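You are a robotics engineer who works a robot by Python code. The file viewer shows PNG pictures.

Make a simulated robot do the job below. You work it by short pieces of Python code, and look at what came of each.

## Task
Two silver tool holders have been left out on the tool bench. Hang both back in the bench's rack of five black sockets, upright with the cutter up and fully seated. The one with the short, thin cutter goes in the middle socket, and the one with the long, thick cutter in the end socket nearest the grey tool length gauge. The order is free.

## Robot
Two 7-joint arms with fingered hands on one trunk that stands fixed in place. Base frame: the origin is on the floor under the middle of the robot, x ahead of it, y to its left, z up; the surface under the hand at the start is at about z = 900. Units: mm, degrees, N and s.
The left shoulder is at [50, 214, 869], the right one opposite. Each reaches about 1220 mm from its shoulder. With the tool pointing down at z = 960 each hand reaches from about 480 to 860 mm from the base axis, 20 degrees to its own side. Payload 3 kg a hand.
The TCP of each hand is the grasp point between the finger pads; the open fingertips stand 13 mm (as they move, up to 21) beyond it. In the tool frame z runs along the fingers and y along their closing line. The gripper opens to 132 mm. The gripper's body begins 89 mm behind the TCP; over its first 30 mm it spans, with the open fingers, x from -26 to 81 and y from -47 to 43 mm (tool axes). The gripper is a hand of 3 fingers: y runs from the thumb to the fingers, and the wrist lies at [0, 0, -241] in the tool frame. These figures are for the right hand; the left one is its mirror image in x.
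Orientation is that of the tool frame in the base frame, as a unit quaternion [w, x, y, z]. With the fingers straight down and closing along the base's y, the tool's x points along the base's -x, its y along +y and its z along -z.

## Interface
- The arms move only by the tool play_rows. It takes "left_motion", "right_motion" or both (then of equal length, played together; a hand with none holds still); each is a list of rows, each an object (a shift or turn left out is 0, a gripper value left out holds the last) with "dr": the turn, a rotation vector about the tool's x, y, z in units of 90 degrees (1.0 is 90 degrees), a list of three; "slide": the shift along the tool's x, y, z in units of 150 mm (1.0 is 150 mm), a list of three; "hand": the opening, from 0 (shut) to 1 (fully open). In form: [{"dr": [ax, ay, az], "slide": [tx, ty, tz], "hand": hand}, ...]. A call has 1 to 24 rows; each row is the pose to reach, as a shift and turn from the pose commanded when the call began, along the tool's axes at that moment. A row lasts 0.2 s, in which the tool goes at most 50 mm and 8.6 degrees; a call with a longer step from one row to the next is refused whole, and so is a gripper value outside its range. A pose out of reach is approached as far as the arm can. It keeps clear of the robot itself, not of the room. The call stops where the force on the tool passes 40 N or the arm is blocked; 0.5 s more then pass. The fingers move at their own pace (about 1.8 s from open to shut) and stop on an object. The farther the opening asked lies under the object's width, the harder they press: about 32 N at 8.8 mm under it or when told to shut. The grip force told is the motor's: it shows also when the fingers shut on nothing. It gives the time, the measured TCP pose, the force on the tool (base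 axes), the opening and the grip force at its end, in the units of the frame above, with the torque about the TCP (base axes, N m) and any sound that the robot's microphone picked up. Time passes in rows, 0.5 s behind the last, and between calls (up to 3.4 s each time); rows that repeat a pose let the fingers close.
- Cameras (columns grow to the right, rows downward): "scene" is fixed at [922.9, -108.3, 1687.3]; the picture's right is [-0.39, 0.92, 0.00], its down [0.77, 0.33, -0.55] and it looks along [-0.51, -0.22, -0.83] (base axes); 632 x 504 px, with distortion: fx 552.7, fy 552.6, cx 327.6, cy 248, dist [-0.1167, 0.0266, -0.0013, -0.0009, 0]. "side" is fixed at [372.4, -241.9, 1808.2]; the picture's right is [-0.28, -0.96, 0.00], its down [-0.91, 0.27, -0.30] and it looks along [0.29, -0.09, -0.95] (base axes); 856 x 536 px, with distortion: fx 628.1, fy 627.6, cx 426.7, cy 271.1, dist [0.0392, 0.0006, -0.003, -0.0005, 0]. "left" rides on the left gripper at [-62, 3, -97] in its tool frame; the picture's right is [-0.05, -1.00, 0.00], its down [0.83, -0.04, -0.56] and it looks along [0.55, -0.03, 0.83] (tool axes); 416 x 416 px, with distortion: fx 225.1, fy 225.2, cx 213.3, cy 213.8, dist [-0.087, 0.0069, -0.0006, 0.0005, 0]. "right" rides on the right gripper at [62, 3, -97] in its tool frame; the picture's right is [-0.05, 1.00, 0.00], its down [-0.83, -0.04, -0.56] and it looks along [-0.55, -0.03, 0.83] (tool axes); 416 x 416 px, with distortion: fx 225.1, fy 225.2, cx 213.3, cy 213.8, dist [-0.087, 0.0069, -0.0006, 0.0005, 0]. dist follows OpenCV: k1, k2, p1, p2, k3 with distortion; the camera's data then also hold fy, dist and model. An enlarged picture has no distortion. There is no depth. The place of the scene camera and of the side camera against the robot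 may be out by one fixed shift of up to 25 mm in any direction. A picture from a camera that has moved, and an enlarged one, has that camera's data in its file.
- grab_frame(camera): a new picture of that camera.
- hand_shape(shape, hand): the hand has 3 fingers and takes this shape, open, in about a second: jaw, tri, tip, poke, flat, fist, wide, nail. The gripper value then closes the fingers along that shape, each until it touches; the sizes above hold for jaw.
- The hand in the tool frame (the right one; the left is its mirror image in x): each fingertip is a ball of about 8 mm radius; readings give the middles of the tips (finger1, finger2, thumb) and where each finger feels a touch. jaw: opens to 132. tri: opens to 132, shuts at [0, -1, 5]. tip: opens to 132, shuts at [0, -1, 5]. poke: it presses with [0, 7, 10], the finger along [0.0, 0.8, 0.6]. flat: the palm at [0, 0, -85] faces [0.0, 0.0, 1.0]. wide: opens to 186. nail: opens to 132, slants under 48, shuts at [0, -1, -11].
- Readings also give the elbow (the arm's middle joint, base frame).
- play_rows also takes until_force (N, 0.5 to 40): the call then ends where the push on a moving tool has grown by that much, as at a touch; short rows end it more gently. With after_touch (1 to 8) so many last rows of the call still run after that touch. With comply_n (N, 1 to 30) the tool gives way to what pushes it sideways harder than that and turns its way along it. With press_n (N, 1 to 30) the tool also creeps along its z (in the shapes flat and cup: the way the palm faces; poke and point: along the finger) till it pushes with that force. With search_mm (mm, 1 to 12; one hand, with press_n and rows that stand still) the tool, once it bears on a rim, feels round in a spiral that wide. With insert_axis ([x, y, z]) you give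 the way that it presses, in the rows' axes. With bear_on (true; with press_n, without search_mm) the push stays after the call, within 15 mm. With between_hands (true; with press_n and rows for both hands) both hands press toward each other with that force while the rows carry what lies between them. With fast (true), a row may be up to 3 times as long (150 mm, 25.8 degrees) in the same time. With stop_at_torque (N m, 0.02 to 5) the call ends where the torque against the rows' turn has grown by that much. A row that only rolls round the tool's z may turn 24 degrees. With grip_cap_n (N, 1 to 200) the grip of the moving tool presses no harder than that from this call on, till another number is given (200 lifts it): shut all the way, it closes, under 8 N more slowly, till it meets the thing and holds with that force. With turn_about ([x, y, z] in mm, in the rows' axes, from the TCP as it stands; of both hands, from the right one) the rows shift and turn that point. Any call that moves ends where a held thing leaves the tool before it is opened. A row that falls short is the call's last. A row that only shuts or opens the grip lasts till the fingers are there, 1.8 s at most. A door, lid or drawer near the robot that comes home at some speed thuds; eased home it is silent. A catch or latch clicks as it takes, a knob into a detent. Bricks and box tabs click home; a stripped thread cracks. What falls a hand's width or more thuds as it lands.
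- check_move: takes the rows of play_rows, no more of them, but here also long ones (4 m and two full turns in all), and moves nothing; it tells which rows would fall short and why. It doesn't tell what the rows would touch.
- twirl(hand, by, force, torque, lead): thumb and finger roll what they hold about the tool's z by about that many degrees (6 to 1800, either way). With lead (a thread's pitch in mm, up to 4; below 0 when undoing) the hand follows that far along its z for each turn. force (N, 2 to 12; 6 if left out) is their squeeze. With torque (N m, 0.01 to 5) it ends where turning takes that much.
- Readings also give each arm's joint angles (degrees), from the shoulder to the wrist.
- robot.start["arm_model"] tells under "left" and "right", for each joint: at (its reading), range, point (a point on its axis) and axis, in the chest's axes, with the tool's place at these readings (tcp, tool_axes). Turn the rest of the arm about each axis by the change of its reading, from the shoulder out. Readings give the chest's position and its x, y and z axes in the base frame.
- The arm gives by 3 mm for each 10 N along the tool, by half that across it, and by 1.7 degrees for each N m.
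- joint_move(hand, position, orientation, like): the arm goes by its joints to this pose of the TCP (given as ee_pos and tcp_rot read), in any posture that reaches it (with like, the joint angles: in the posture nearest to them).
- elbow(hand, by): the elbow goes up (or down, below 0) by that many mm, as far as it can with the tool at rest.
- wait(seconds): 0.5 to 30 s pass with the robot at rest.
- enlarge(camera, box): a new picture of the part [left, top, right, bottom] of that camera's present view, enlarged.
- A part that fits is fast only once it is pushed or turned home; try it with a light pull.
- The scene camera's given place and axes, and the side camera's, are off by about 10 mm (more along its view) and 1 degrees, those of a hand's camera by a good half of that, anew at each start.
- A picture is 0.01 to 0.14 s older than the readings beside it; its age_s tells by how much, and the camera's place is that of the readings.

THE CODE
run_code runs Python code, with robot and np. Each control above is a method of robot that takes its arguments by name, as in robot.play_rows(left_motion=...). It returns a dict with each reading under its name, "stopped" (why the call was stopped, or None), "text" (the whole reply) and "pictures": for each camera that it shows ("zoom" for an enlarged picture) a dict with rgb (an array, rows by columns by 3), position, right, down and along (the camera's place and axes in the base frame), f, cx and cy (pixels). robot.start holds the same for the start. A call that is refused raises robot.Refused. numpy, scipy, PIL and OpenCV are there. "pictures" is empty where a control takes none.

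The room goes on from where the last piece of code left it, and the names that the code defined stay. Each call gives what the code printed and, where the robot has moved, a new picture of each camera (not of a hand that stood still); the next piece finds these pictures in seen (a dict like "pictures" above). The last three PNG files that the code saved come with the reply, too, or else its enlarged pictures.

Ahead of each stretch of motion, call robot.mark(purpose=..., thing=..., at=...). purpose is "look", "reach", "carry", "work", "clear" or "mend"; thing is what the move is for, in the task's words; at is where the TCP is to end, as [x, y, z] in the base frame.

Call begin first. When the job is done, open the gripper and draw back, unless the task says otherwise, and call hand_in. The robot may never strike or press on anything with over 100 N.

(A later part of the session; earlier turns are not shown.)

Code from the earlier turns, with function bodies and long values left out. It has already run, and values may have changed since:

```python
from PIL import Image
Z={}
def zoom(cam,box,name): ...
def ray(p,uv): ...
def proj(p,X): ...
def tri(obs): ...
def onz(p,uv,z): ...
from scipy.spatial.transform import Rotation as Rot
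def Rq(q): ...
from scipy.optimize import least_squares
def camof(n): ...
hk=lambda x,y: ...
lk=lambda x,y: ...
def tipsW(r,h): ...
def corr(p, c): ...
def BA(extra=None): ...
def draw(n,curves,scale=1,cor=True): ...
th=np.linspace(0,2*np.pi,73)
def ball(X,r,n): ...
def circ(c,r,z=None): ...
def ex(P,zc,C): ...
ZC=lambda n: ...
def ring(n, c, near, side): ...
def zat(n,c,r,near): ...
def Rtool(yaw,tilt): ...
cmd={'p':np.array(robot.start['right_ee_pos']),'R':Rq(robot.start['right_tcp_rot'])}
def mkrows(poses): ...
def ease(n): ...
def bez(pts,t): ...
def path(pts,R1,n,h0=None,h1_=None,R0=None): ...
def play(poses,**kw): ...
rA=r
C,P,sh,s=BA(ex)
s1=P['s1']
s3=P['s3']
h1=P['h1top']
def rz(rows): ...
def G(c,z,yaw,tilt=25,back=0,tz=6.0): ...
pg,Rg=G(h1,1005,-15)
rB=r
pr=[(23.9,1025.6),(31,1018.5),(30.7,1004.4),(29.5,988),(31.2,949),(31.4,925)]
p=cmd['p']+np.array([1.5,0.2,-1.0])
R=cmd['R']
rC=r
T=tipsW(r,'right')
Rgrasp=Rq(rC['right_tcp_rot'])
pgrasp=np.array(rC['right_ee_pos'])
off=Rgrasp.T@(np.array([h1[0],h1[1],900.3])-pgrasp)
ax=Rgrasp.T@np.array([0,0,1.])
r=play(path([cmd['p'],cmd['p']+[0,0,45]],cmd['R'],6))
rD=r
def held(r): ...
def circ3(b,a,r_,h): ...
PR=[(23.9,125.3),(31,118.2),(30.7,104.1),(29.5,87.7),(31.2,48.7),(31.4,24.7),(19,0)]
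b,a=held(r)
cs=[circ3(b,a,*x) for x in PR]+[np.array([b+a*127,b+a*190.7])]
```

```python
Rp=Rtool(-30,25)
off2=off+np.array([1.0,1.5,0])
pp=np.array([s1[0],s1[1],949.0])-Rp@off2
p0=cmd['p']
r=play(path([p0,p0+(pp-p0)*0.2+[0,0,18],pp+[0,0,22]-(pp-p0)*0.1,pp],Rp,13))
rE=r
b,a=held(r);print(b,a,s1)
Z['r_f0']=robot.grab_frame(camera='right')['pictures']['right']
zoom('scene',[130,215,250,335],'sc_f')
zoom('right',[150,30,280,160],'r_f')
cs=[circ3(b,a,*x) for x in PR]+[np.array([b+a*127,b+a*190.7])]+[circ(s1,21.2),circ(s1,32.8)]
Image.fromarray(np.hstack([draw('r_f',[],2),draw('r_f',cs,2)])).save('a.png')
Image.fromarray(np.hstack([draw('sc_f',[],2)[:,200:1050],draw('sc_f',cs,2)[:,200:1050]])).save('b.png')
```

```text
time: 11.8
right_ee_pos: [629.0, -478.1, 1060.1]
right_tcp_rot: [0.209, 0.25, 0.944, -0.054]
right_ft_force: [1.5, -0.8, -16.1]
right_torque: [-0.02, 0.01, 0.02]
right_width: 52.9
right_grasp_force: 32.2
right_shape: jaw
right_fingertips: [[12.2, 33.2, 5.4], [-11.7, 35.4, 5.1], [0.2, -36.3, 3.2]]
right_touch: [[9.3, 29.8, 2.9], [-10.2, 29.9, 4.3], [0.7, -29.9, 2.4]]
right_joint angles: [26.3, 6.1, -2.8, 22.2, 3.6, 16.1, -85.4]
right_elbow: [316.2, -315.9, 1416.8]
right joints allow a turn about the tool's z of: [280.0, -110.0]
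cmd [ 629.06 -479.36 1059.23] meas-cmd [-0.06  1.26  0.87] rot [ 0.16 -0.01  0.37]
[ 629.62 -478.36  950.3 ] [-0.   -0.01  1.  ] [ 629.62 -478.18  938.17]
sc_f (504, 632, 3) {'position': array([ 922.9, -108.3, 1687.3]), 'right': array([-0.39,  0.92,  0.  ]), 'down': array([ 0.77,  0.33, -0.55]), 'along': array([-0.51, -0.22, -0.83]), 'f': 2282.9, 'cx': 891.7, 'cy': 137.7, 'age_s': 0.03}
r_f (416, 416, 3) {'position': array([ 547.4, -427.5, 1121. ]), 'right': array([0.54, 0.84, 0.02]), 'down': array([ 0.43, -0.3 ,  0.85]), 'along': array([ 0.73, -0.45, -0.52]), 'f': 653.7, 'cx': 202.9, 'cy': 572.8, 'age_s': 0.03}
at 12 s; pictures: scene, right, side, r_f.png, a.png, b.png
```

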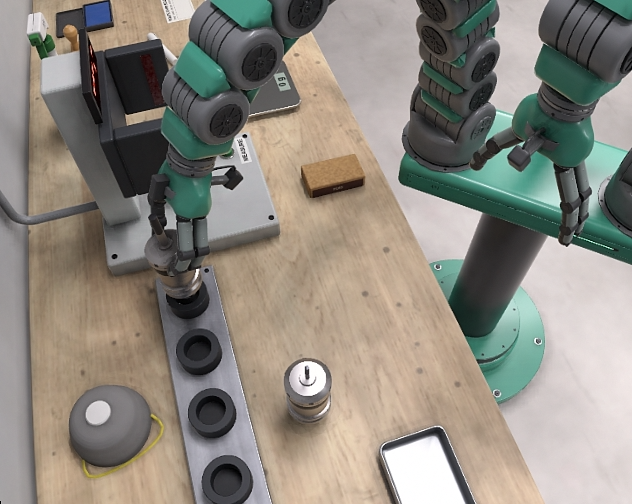

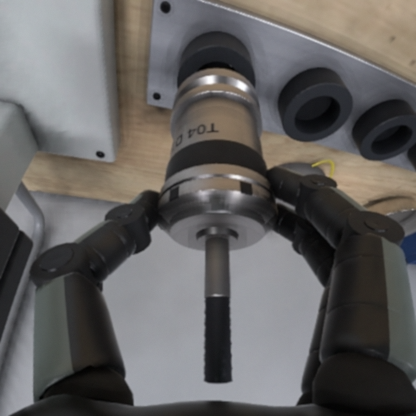

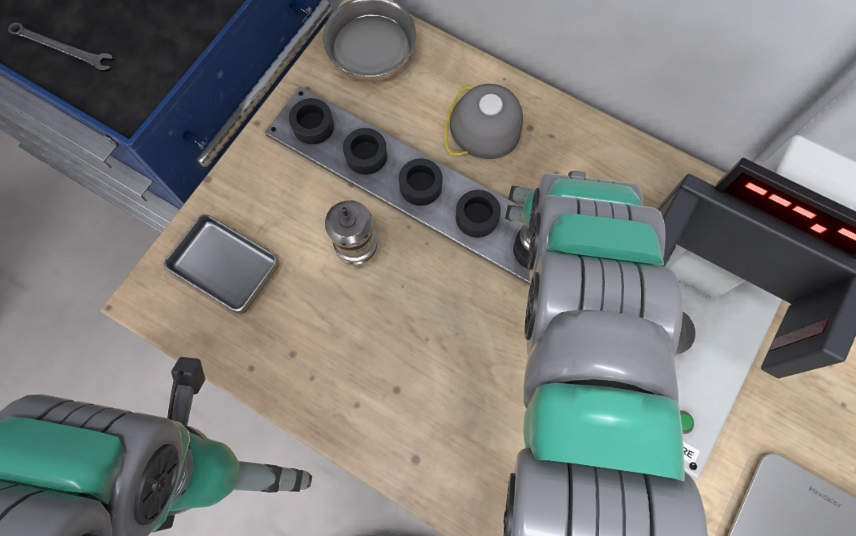

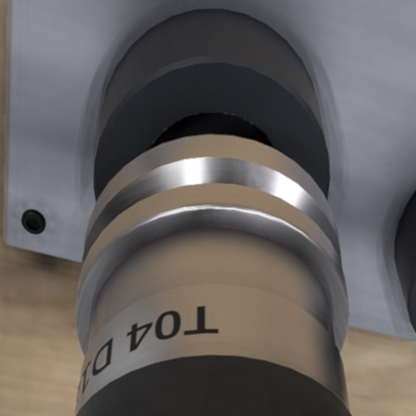

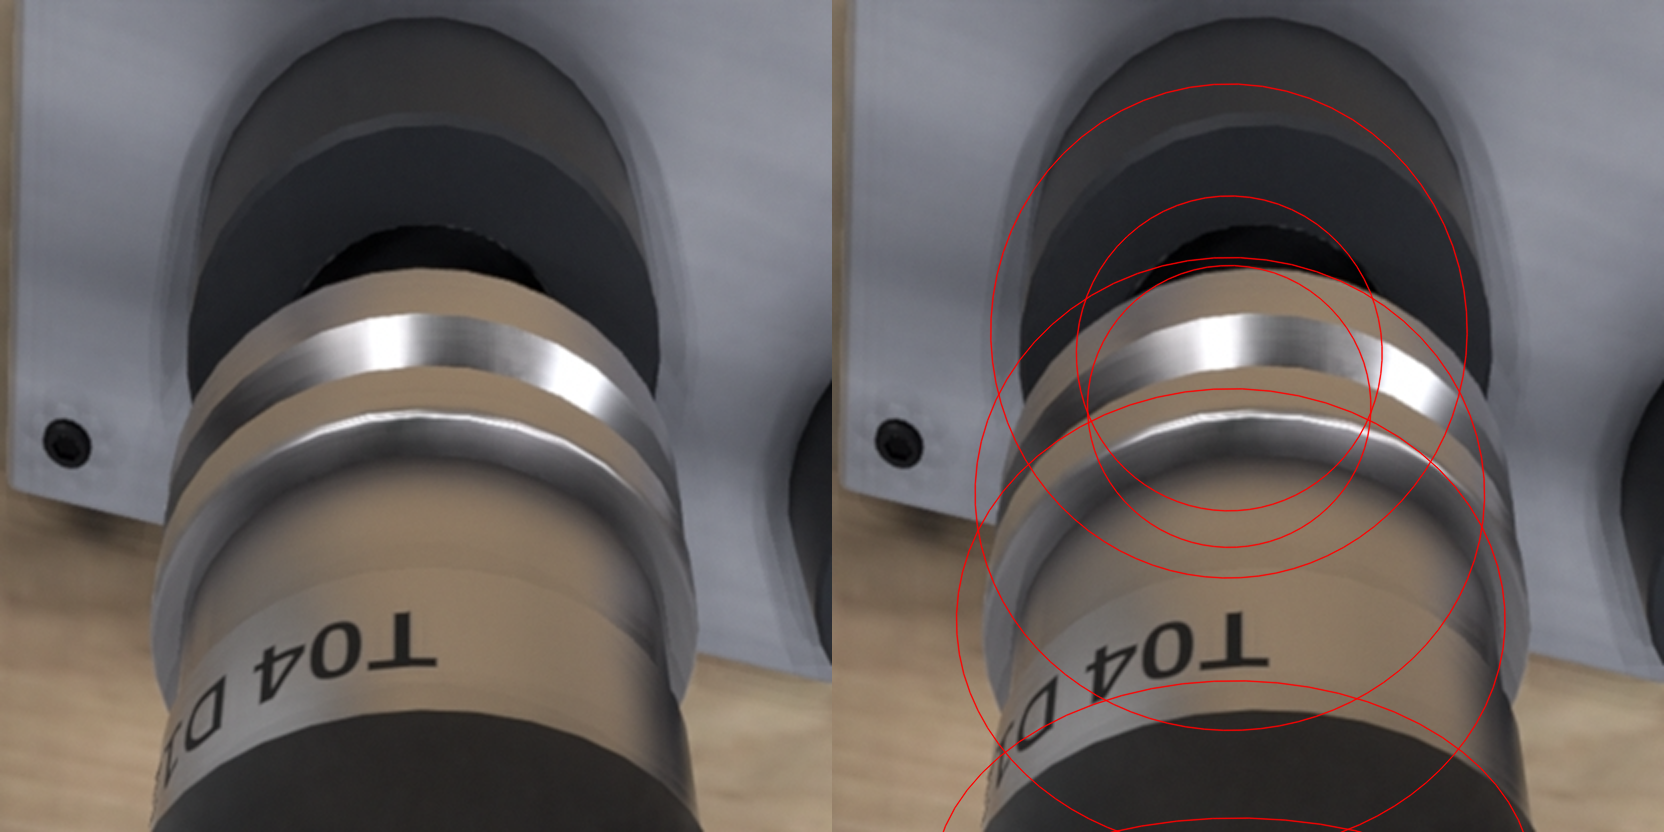

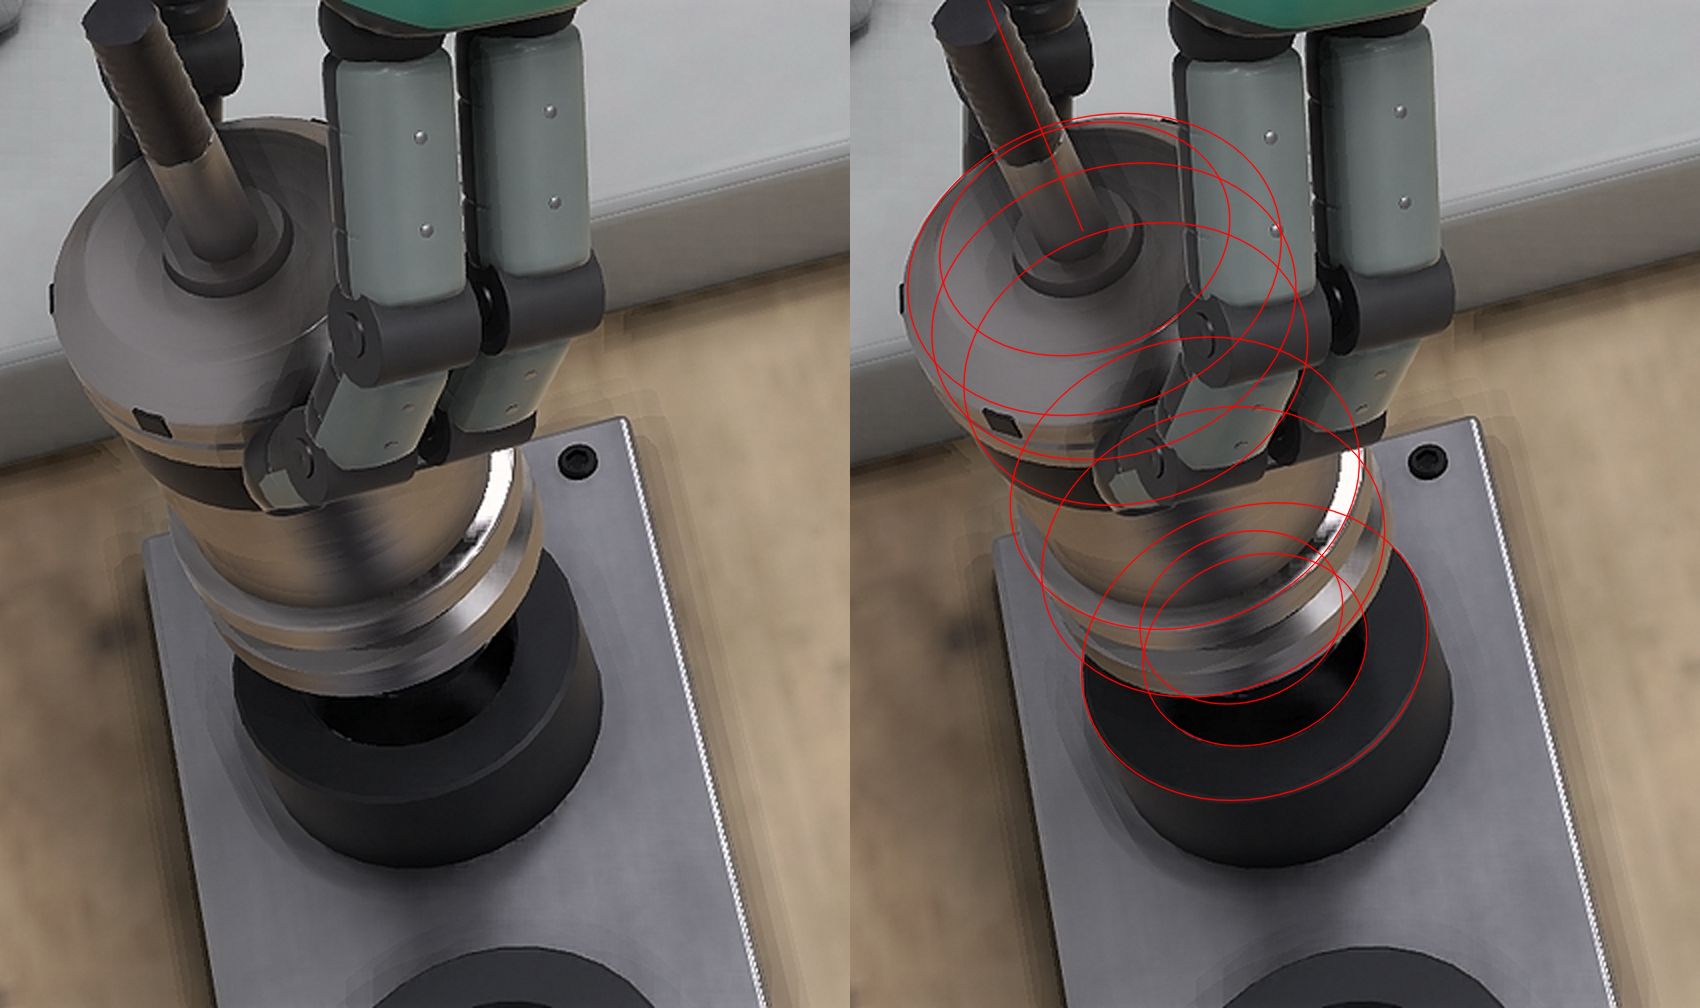

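```python
for r_ in [rA,rB,rC,rD,rE]:
    if 'right' in r_['pictures']: print('has')
for n,r_ in [('r_a0',rA),('r_c0',rB),('r_d0',rC),('r_e0',rD),('r_f0',rE)]:
    R=Rq(r_['right_tcp_rot']);p=Z[n]
    print(n,R.T@(p['position']-r_['right_ee_pos']),(R.T@p['along']).round(3).tolist(),(R.T@p['right']).round(3).tolist())
thf=np.linspace(0,2*np.pi,721)
def circf(b,a,r_,h):
    u=np.cross(a,[0,1,0]);u/=np.linalg.norm(u);v=np.cross(a,u)
    return b+a*h+r_*(np.outer(np.cos(thf),u)+np.outer(np.sin(thf),v))
def dist2(p,c,uv):
    q=proj(p,c);d=np.linalg.norm(q-uv,axis=1);i=int(np.clip(d.argmin(),1,len(q)-2))
    t=q[i+1]-q[i-1];t/=np.linalg.norm(t);e=np.array(uv)-q[i]
    return t[0]*e[1]-t[1]*e[0]
UP=np.array([0,0,1.])
def fitheld(b0,sock,rn,sn,sock_r,hold_r,hold_s,pts_r=[],pts_s=[],axis_s=[]):
    def f(x):
        b=b0+x[:3];a=np.array([x[3]/100,x[4]/100,1]);a/=np.linalg.norm(a)
        pr_=corr(ZC(rn),x[5:11]);ps=ZC(sn);out=[]
        for rad,uv in sock_r: out.append(dist2(pr_,circf(sock,UP,rad,0),uv))
        for X,uv in pts_r: out+=list(proj(pr_,X)[0]-uv)
        for (rad,h),uv in hold_r: out.append(dist2(pr_,circf(b,a,rad,h),uv))
        for (rad,h),uv in hold_s: out.append(dist2(ps,circf(b,a,rad,h),uv))
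        for h,uv in pts_s: out+=list(proj(ps,b+a*h)[0]-uv)
        out+=list(x[5:8]/1.5)+list(x[8:11]/0.5)+list(x[:3]/4)+list(x[3:5]/4)
        return np.array(out)
    s=least_squares(f,np.zeros(11),diff_step=None,x_scale=1,loss='soft_l1',f_scale=1.5)
    print('res',s.fun.round(1));print('bottom',b0+s.x[:3],'-sock',b0+s.x[:3]-sock,'lean/100',s.x[3:5],'cam',s.x[5:])
    return b0+s.x[:3],s.x[3:5]
FL,FU,BL,NU,TP=(31.4,24.7),(31.4,48.9),(29.8,88),(31.2,118.6),(23.9,125.3)
sk=lambda x,y:hk(x+200,y)
bb,ln=fitheld(b,s1,'r_f','sc_f',
 [(21.2,hk(424,225)),(21.2,hk(303,293)),(21.2,hk(545,293)),(32.8,hk(424,113)),(32.8,hk(188,355)),(32.8,hk(660,350))],
 [(FL,hk(424,268)),(FL,hk(190,403)),(FL,hk(655,418)),(FU,hk(424,410)),(FU,hk(151,625)),(FU,hk(698,630)),(BL,hk(428,710))],
 [(FL,sk(345,696)),(FL,sk(544,520)),(FU,sk(315,630)),(FU,sk(524,470)),(NU,sk(54,285)),(NU,sk(270,118))],
 pts_r=[(P['B'],hk(66,443))],pts_s=[(127.3,sk(226,234))])
```

```text
r_a0 [ 63.08   2.33 -96.65] [-0.554, -0.03, 0.832] [-0.053, 0.999, 0.0]
r_c0 [ 61.92   3.44 -96.84] [-0.555, -0.027, 0.831] [-0.053, 0.999, -0.003]
r_d0 [ 62.83   3.04 -97.53] [-0.554, -0.029, 0.832] [-0.054, 0.998, -0.002]
r_e0 [ 62.11   3.45 -96.81] [-0.554, -0.028, 0.832] [-0.05, 0.999, 0.001]
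r_f0 [ 61.34   3.79 -95.66] [-0.555, -0.031, 0.831] [-0.054, 0.999, 0.001]
res [ 0.1 -2.1 -1.7  1.6 -0.7  0.9  1.1  0.5  0.4  0.8 -2.1 -1.5 -0.9  0.6
  0.4  0.3  0.4 -0.2  4.4  0.1 -1.3  0.5  1.5 -1.9 -1.4 -1.   0.2  0.4
 -1.3 -0.6  0.3 -0.3  0.6 -0.5]
bottom [ 627.14 -477.24  948.93] -sock [-2.48  0.94 10.76] lean/100 [ 2.57 -2.15] cam [-2.88 -2.05 -1.57  0.12  0.18 -0.66]
at 12 s; pictures: none, as the robot has not moved
```

```python
def insert_rows(bb,ln,sock,gain=0.8,extra=5):
    a=np.array([ln[0]/100,ln[1]/100,1]);a/=np.linalg.norm(a)
    dR=Rot.from_rotvec(np.cross(a,UP)*gain)
    p0,R0=cmd['p'],cmd['R']
    zs=[bb[2]-2,bb[2]-5,sock[2]+2]+list(np.linspace(sock[2]-2,sock[2]-24.7-extra,9))
    fr=[.4,.85]+[1]*10
    out=[]
    for z,f in zip(zs,fr):
        d=Rot.from_rotvec(dR.as_rotvec()*f).as_matrix()
        bt=np.array([*(bb[:2]+(sock[:2]-bb[:2])*f*0.9),z])
        out.append((bt+d@(p0-bb),d@R0,None))
    return out
ps=insert_rows(bb,ln,s1)
print([p[0].round(1).tolist() for p in ps])
r=play(ps,until_force=12)
rF=r
Z['r_g0']=robot.grab_frame(camera='right')['pictures']['right']
zoom('scene',[130,215,250,335],'sc_g2')
zoom('right',[150,30,280,160],'r_g')
def seated(sock): 
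    b=np.array([sock[0],sock[1],sock[2]-24.7])
    return [circ3(b,UP,*x) for x in [FL,FU,BL,NU,TP]]+[circ(sock,32.8)]
Image.fromarray(np.hstack([draw('sc_g2',[],2)[:,200:1050],draw('sc_g2',seated(s1),2)[:,200:1050]])).save('b.png')
Image.fromarray(draw('r_g',[],2)).save('a.png')
```

```text
[[629.0, -478.9, 1057.2], [629.0, -478.5, 1054.3], [629.0, -478.3, 1050.5], [629.0, -478.3, 1046.5], [629.0, -478.3, 1043.0], [629.0, -478.3, 1039.6], [629.0, -478.3, 1036.1], [629.0, -478.3, 1032.6], [629.0, -478.3, 1029.2], [629.0, -478.3, 1025.7], [629.0, -478.3, 1022.3], [629.0, -478.3, 1018.8]]
time: 14.8
right_ee_pos: [629.9, -476.6, 1028.3]
right_tcp_rot: [0.218, 0.252, 0.941, -0.061]
right_ft_force: [0.1, -0.1, -12.2]
right_torque: [0.02, 0.07, -0.01]
right_width: 52.9
right_grasp_force: 32.0
right_shape: jaw
right_fingertips: [[12.2, 33.2, 5.4], [-10.7, 36.1, 5.8], [0.1, -35.2, 2.7]]
right_touch: [[9.3, 30.1, 3.2], [-9.2, 31.0, 4.1], [-0.2, -29.8, 2.7]]
right_joint angles: [25.6, 6.1, -3.0, 23.8, 3.3, 13.5, -84.5]
right_elbow: [324.6, -316.2, 1404.5]
right joints allow a turn about the tool's z of: [280.0, -110.0]
stopped in row 12 (right hand): the force on the tool changed by as much as was asked; the commanded pose now lies on the row's line, as far along as the tool got
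cmd [ 629.9 -476.6 1028.3] meas-cmd [0. 0. 0.] rot [0. 0. 0.]
sc_g2 (504, 632, 3) {'position': array([ 922.9, -108.3, 1687.3]), 'right': array([-0.39,  0.92,  0.  ]), 'down': array([ 0.77,  0.33, -0.55]), 'along': array([-0.51, -0.22, -0.83]), 'f': 2282.9, 'cx': 891.7, 'cy': 137.7, 'age_s': 0.049}
r_g (416, 416, 3) {'position': array([ 545.4, -425. , 1088. ]), 'right': array([0.54, 0.84, 0.02]), 'down': array([ 0.41, -0.28,  0.87]), 'along': array([ 0.73, -0.46, -0.5 ]), 'f': 653.7, 'cx': 202.9, 'cy': 572.8, 'age_s': 0.048}
at 15 s; pictures: scene, right, side, r_g.png, b.png, a.png
```

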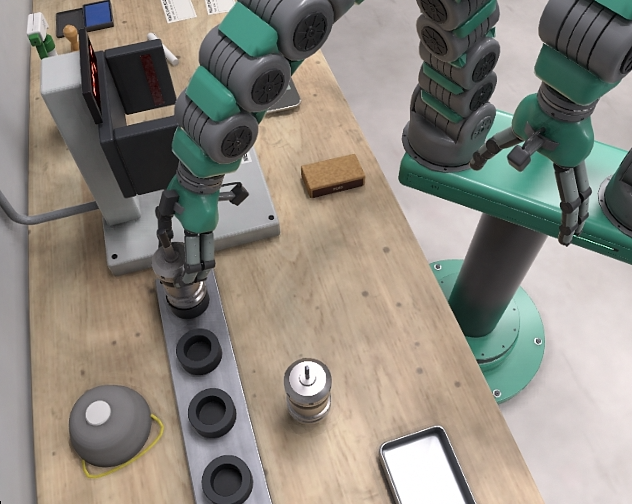

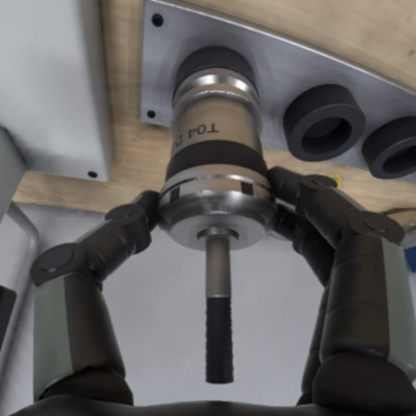

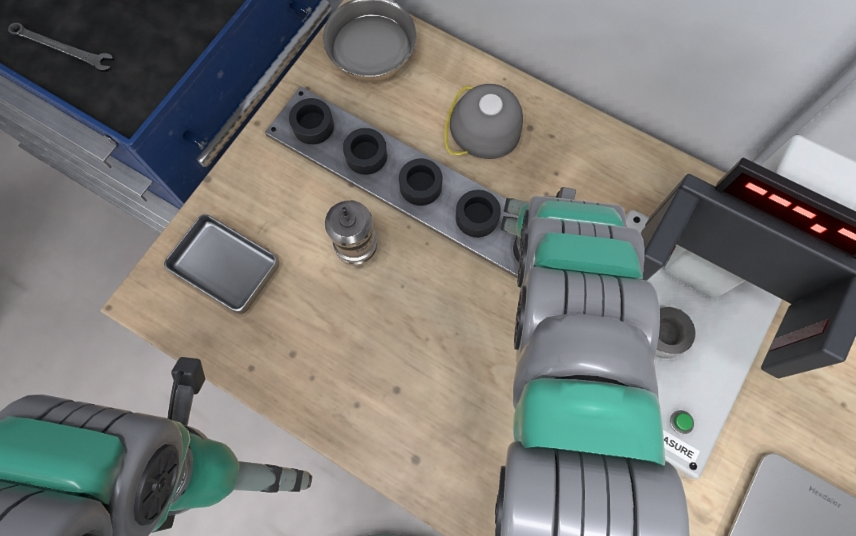

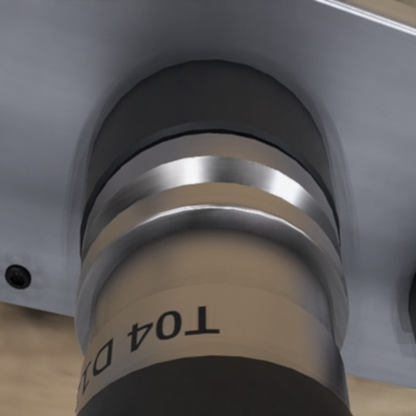

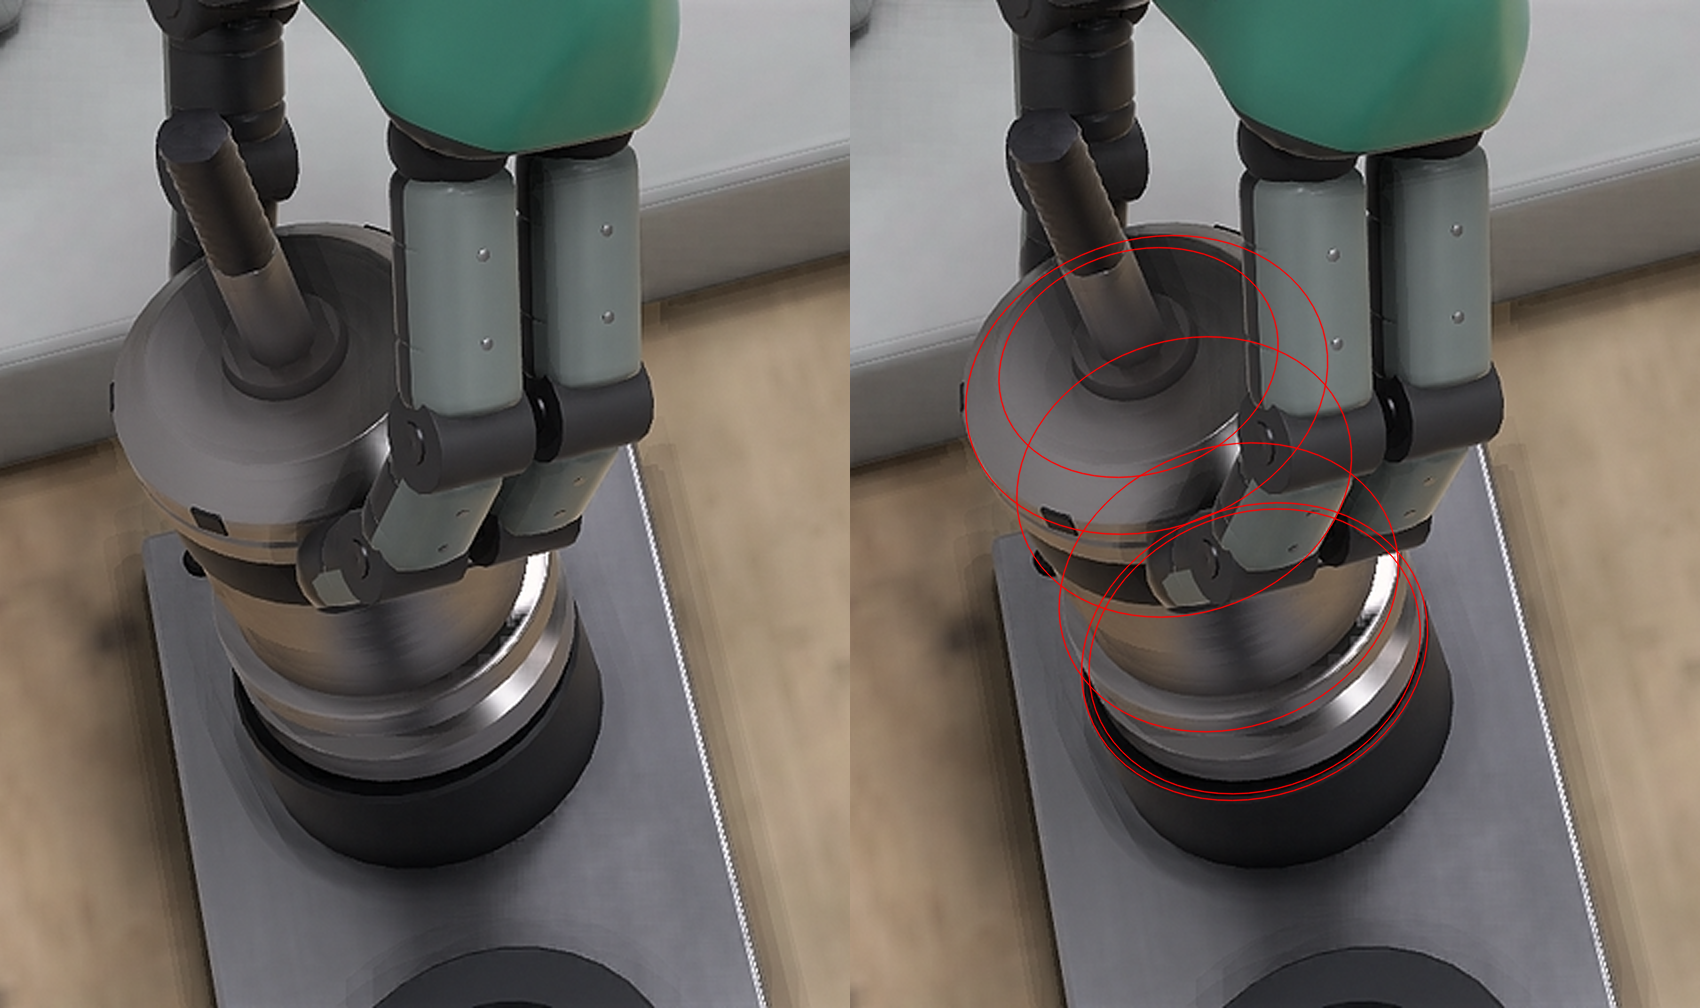

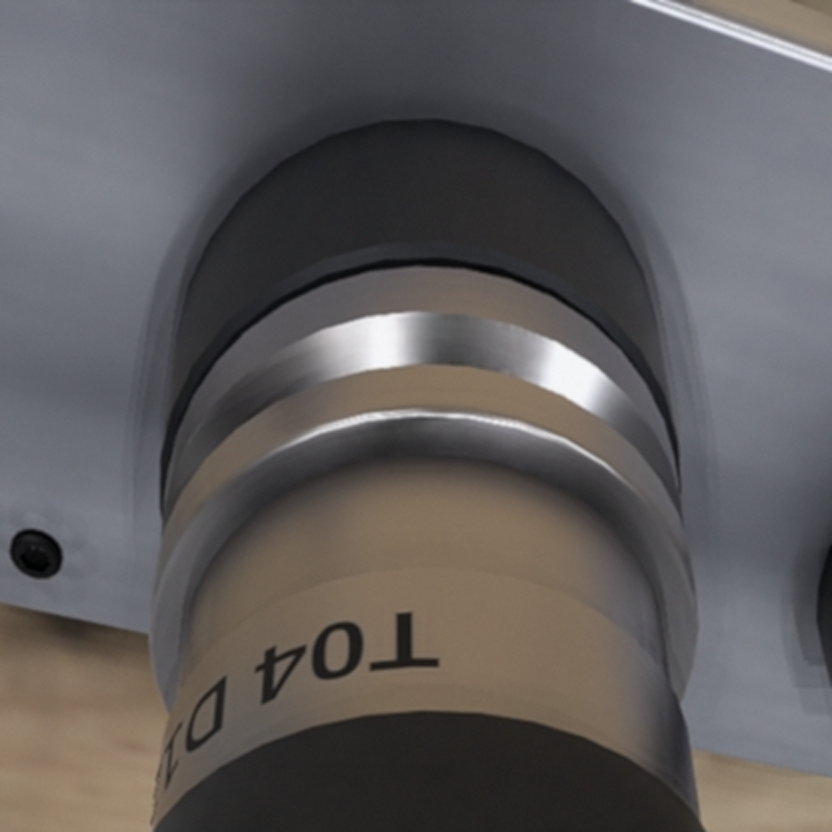

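```python
zoom('side',[392,150,452,212],'sd_s3');zoom('scene',[175,375,250,445],'sc_s3');zoom('right',[275,78,375,178],'r_s2')
def bright(im): return np.clip((im/255.)**0.6*400,0,255).astype(np.uint8)
def drawb(n,cs,sc=1):
    keep=Z[n]['rgb'];Z[n]['rgb']=bright(keep);im=draw(n,cs,sc);Z[n]['rgb']=keep;return im
Image.fromarray(np.hstack([drawb('sd_s3',[],2)[150:950,450:1250],drawb('sd_s3',[circ(s3,21.2),circ(s3,21.2,917.5),circ(s3,21.2,913)],2)[150:950,450:1250]])).save('a.png')
Image.fromarray(np.hstack([drawb('sc_s3',[],2)[100:900,250:1050],drawb('sc_s3',[circ(s3,21.2),circ(s3,21.2,917.5),circ(s3,21.2,913)],2)[100:900,250:1050]])).save('b.png')
Image.fromarray(np.hstack([drawb('r_b3',[],2),drawb('r_b3',[circ(s1,21.2),circ(s1,21.2,917.5),circ(s1,21.2,913)],2)])).save('c.png')
```

```text
sd_s3 (537, 856, 3) {'position': array([ 372.4, -241.9, 1808.2]), 'right': array([-0.28, -0.96,  0.  ]), 'down': array([-0.91,  0.27, -0.3 ]), 'along': array([ 0.29, -0.09, -0.95]), 'f': 5459.2, 'cx': 468.5, 'cy': 1050.2, 'age_s': 0.036}
sc_s3 (504, 632, 3) {'position': array([ 922.9, -108.3, 1687.3]), 'right': array([-0.39,  0.92,  0.  ]), 'down': array([ 0.77,  0.33, -0.55]), 'along': array([-0.51, -0.22, -0.83]), 'f': 3772.2, 'cx': 1116.0, 'cy': -875.0, 'age_s': 0.049}
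r_s2 (416, 416, 3) {'position': array([ 545.4, -425. , 1088. ]), 'right': array([0.54, 0.84, 0.02]), 'down': array([ 0.41, -0.28,  0.87]), 'along': array([ 0.73, -0.46, -0.5 ]), 'f': 823.3, 'cx': -227.9, 'cy': 543.9, 'age_s': 0.048}
at 15 s; pictures: a.png, b.png, c.png
```

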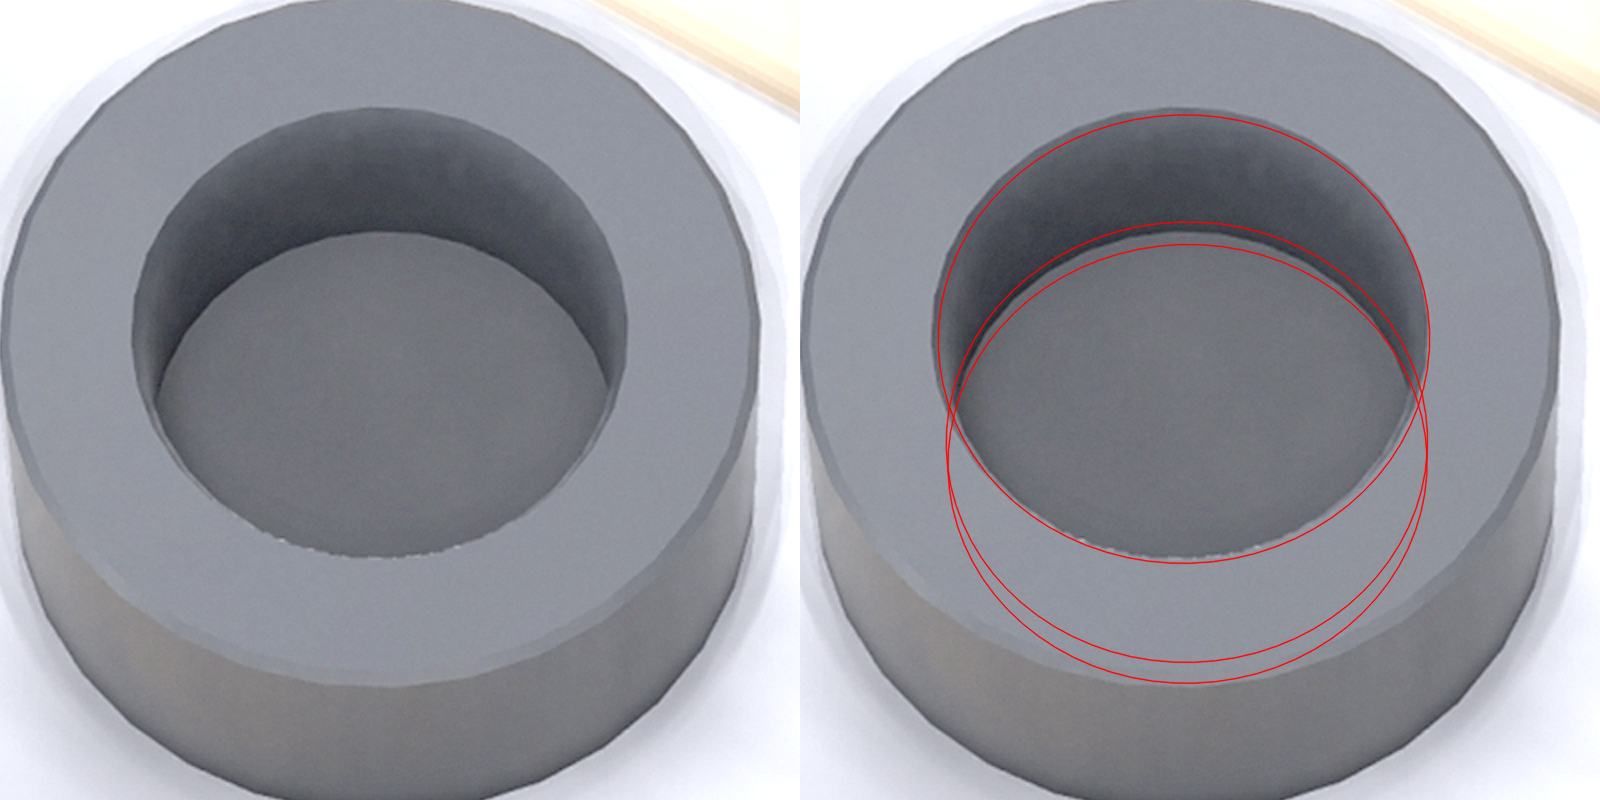

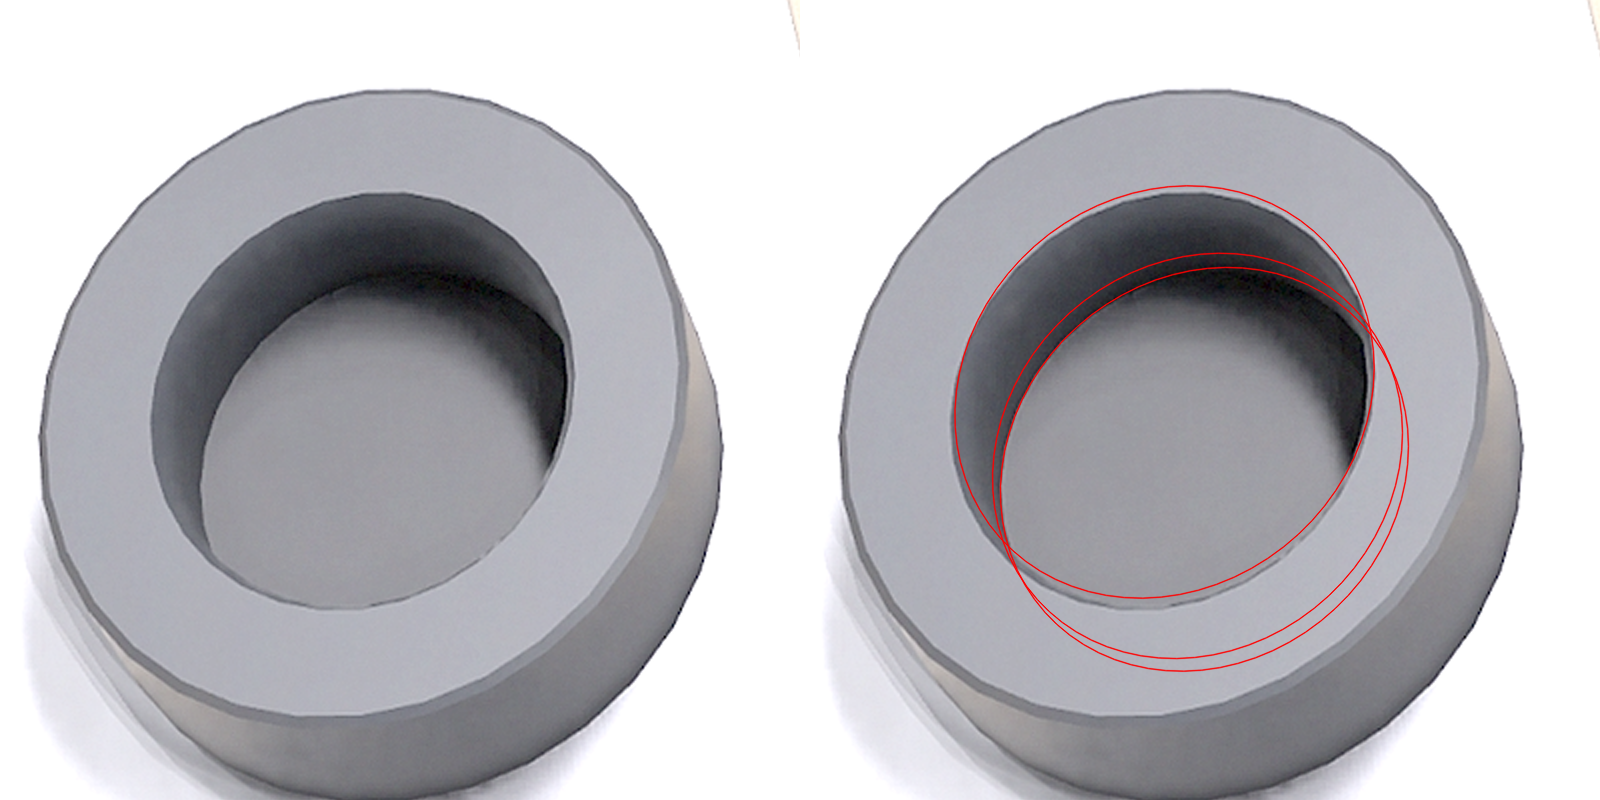

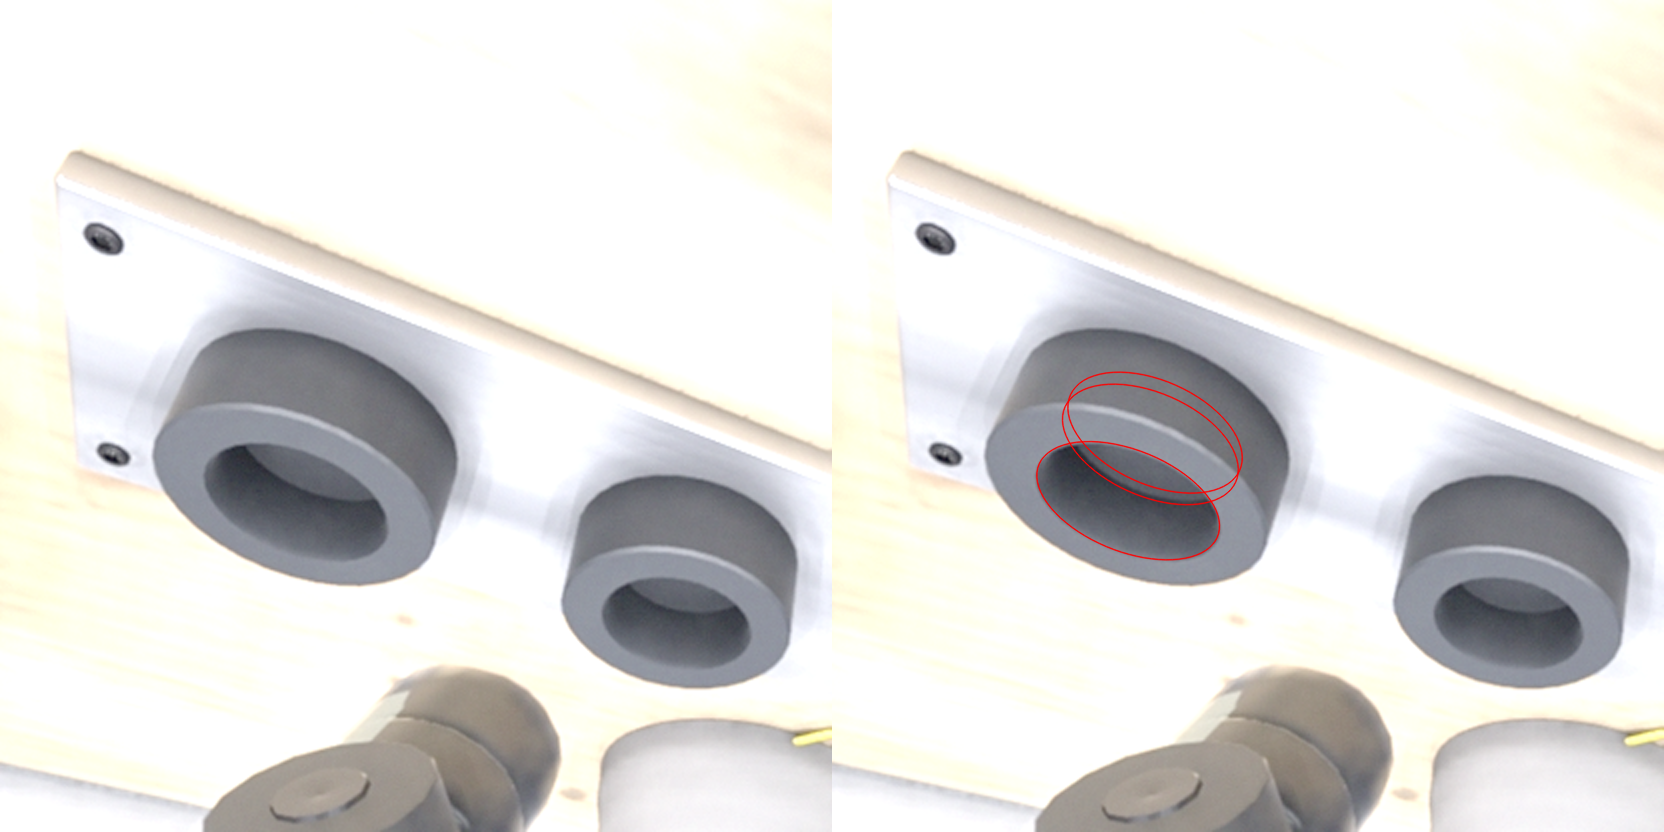

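```python
p0,R=cmd['p'].copy(),cmd['R'].copy()
r=play([(p0+[0,0,-d],R,None) for d in (1.5,3,4.5,4.5,4.5)])
rG=r
zoom('scene',[130,215,250,335],'sc_g3')
zoom('right',[150,30,280,160],'r_g3')
Image.fromarray(np.hstack([draw('sc_g2',seated(s1),2)[:,200:1050],draw('sc_g3',seated(s1),2)[:,200:1050]])).save('b.png')
Image.fromarray(np.hstack([draw('r_g',[],2),draw('r_g3',[],2)])).save('a.png')
```

```text
time: 15.9
right_ee_pos: [629.9, -476.7, 1027.8]
right_tcp_rot: [0.22, 0.252, 0.94, -0.06]
right_ft_force: [-2.0, 3.0, -0.9]
right_mean force: [-1.61, 2.14, -0.76]
right_torque: [-0.02, 0.0, 0.01]
right_width: 52.9
right_grasp_force: 31.7
right_shape: jaw
right_fingertips: [[12.2, 33.2, 5.4], [-10.7, 36.1, 5.8], [0.1, -35.2, 2.7]]
right_touch: [[8.6, 29.2, 4.0], [-9.6, 31.0, 4.2], [-0.3, -29.9, 3.5]]
right_joint angles: [25.6, 6.1, -2.9, 23.8, 3.2, 13.3, -84.6]
right_elbow: [324.2, -315.0, 1405.3]
right joints allow a turn about the tool's z of: [280.0, -110.0]
cmd [ 629.9 -476.6 1023.8] meas-cmd [ 0.  -0.1  4. ] rot [ 0.04 -0.27  0.01]
sc_g3 (504, 632, 3) {'position': array([ 922.9, -108.3, 1687.3]), 'right': array([-0.39,  0.92,  0.  ]), 'down': array([ 0.77,  0.33, -0.55]), 'along': array([-0.51, -0.22, -0.83]), 'f': 2282.9, 'cx': 891.7, 'cy': 137.7, 'age_s': 0.028}
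r_g3 (416, 416, 3) {'position': array([ 544.9, -425. , 1087.3]), 'right': array([0.54, 0.84, 0.02]), 'down': array([ 0.41, -0.28,  0.87]), 'along': array([ 0.74, -0.46, -0.5 ]), 'f': 653.7, 'cx': 202.9, 'cy': 572.8, 'age_s': 0.028}
at 16 s; pictures: scene, side, r_g3.png, b.png, a.png
```

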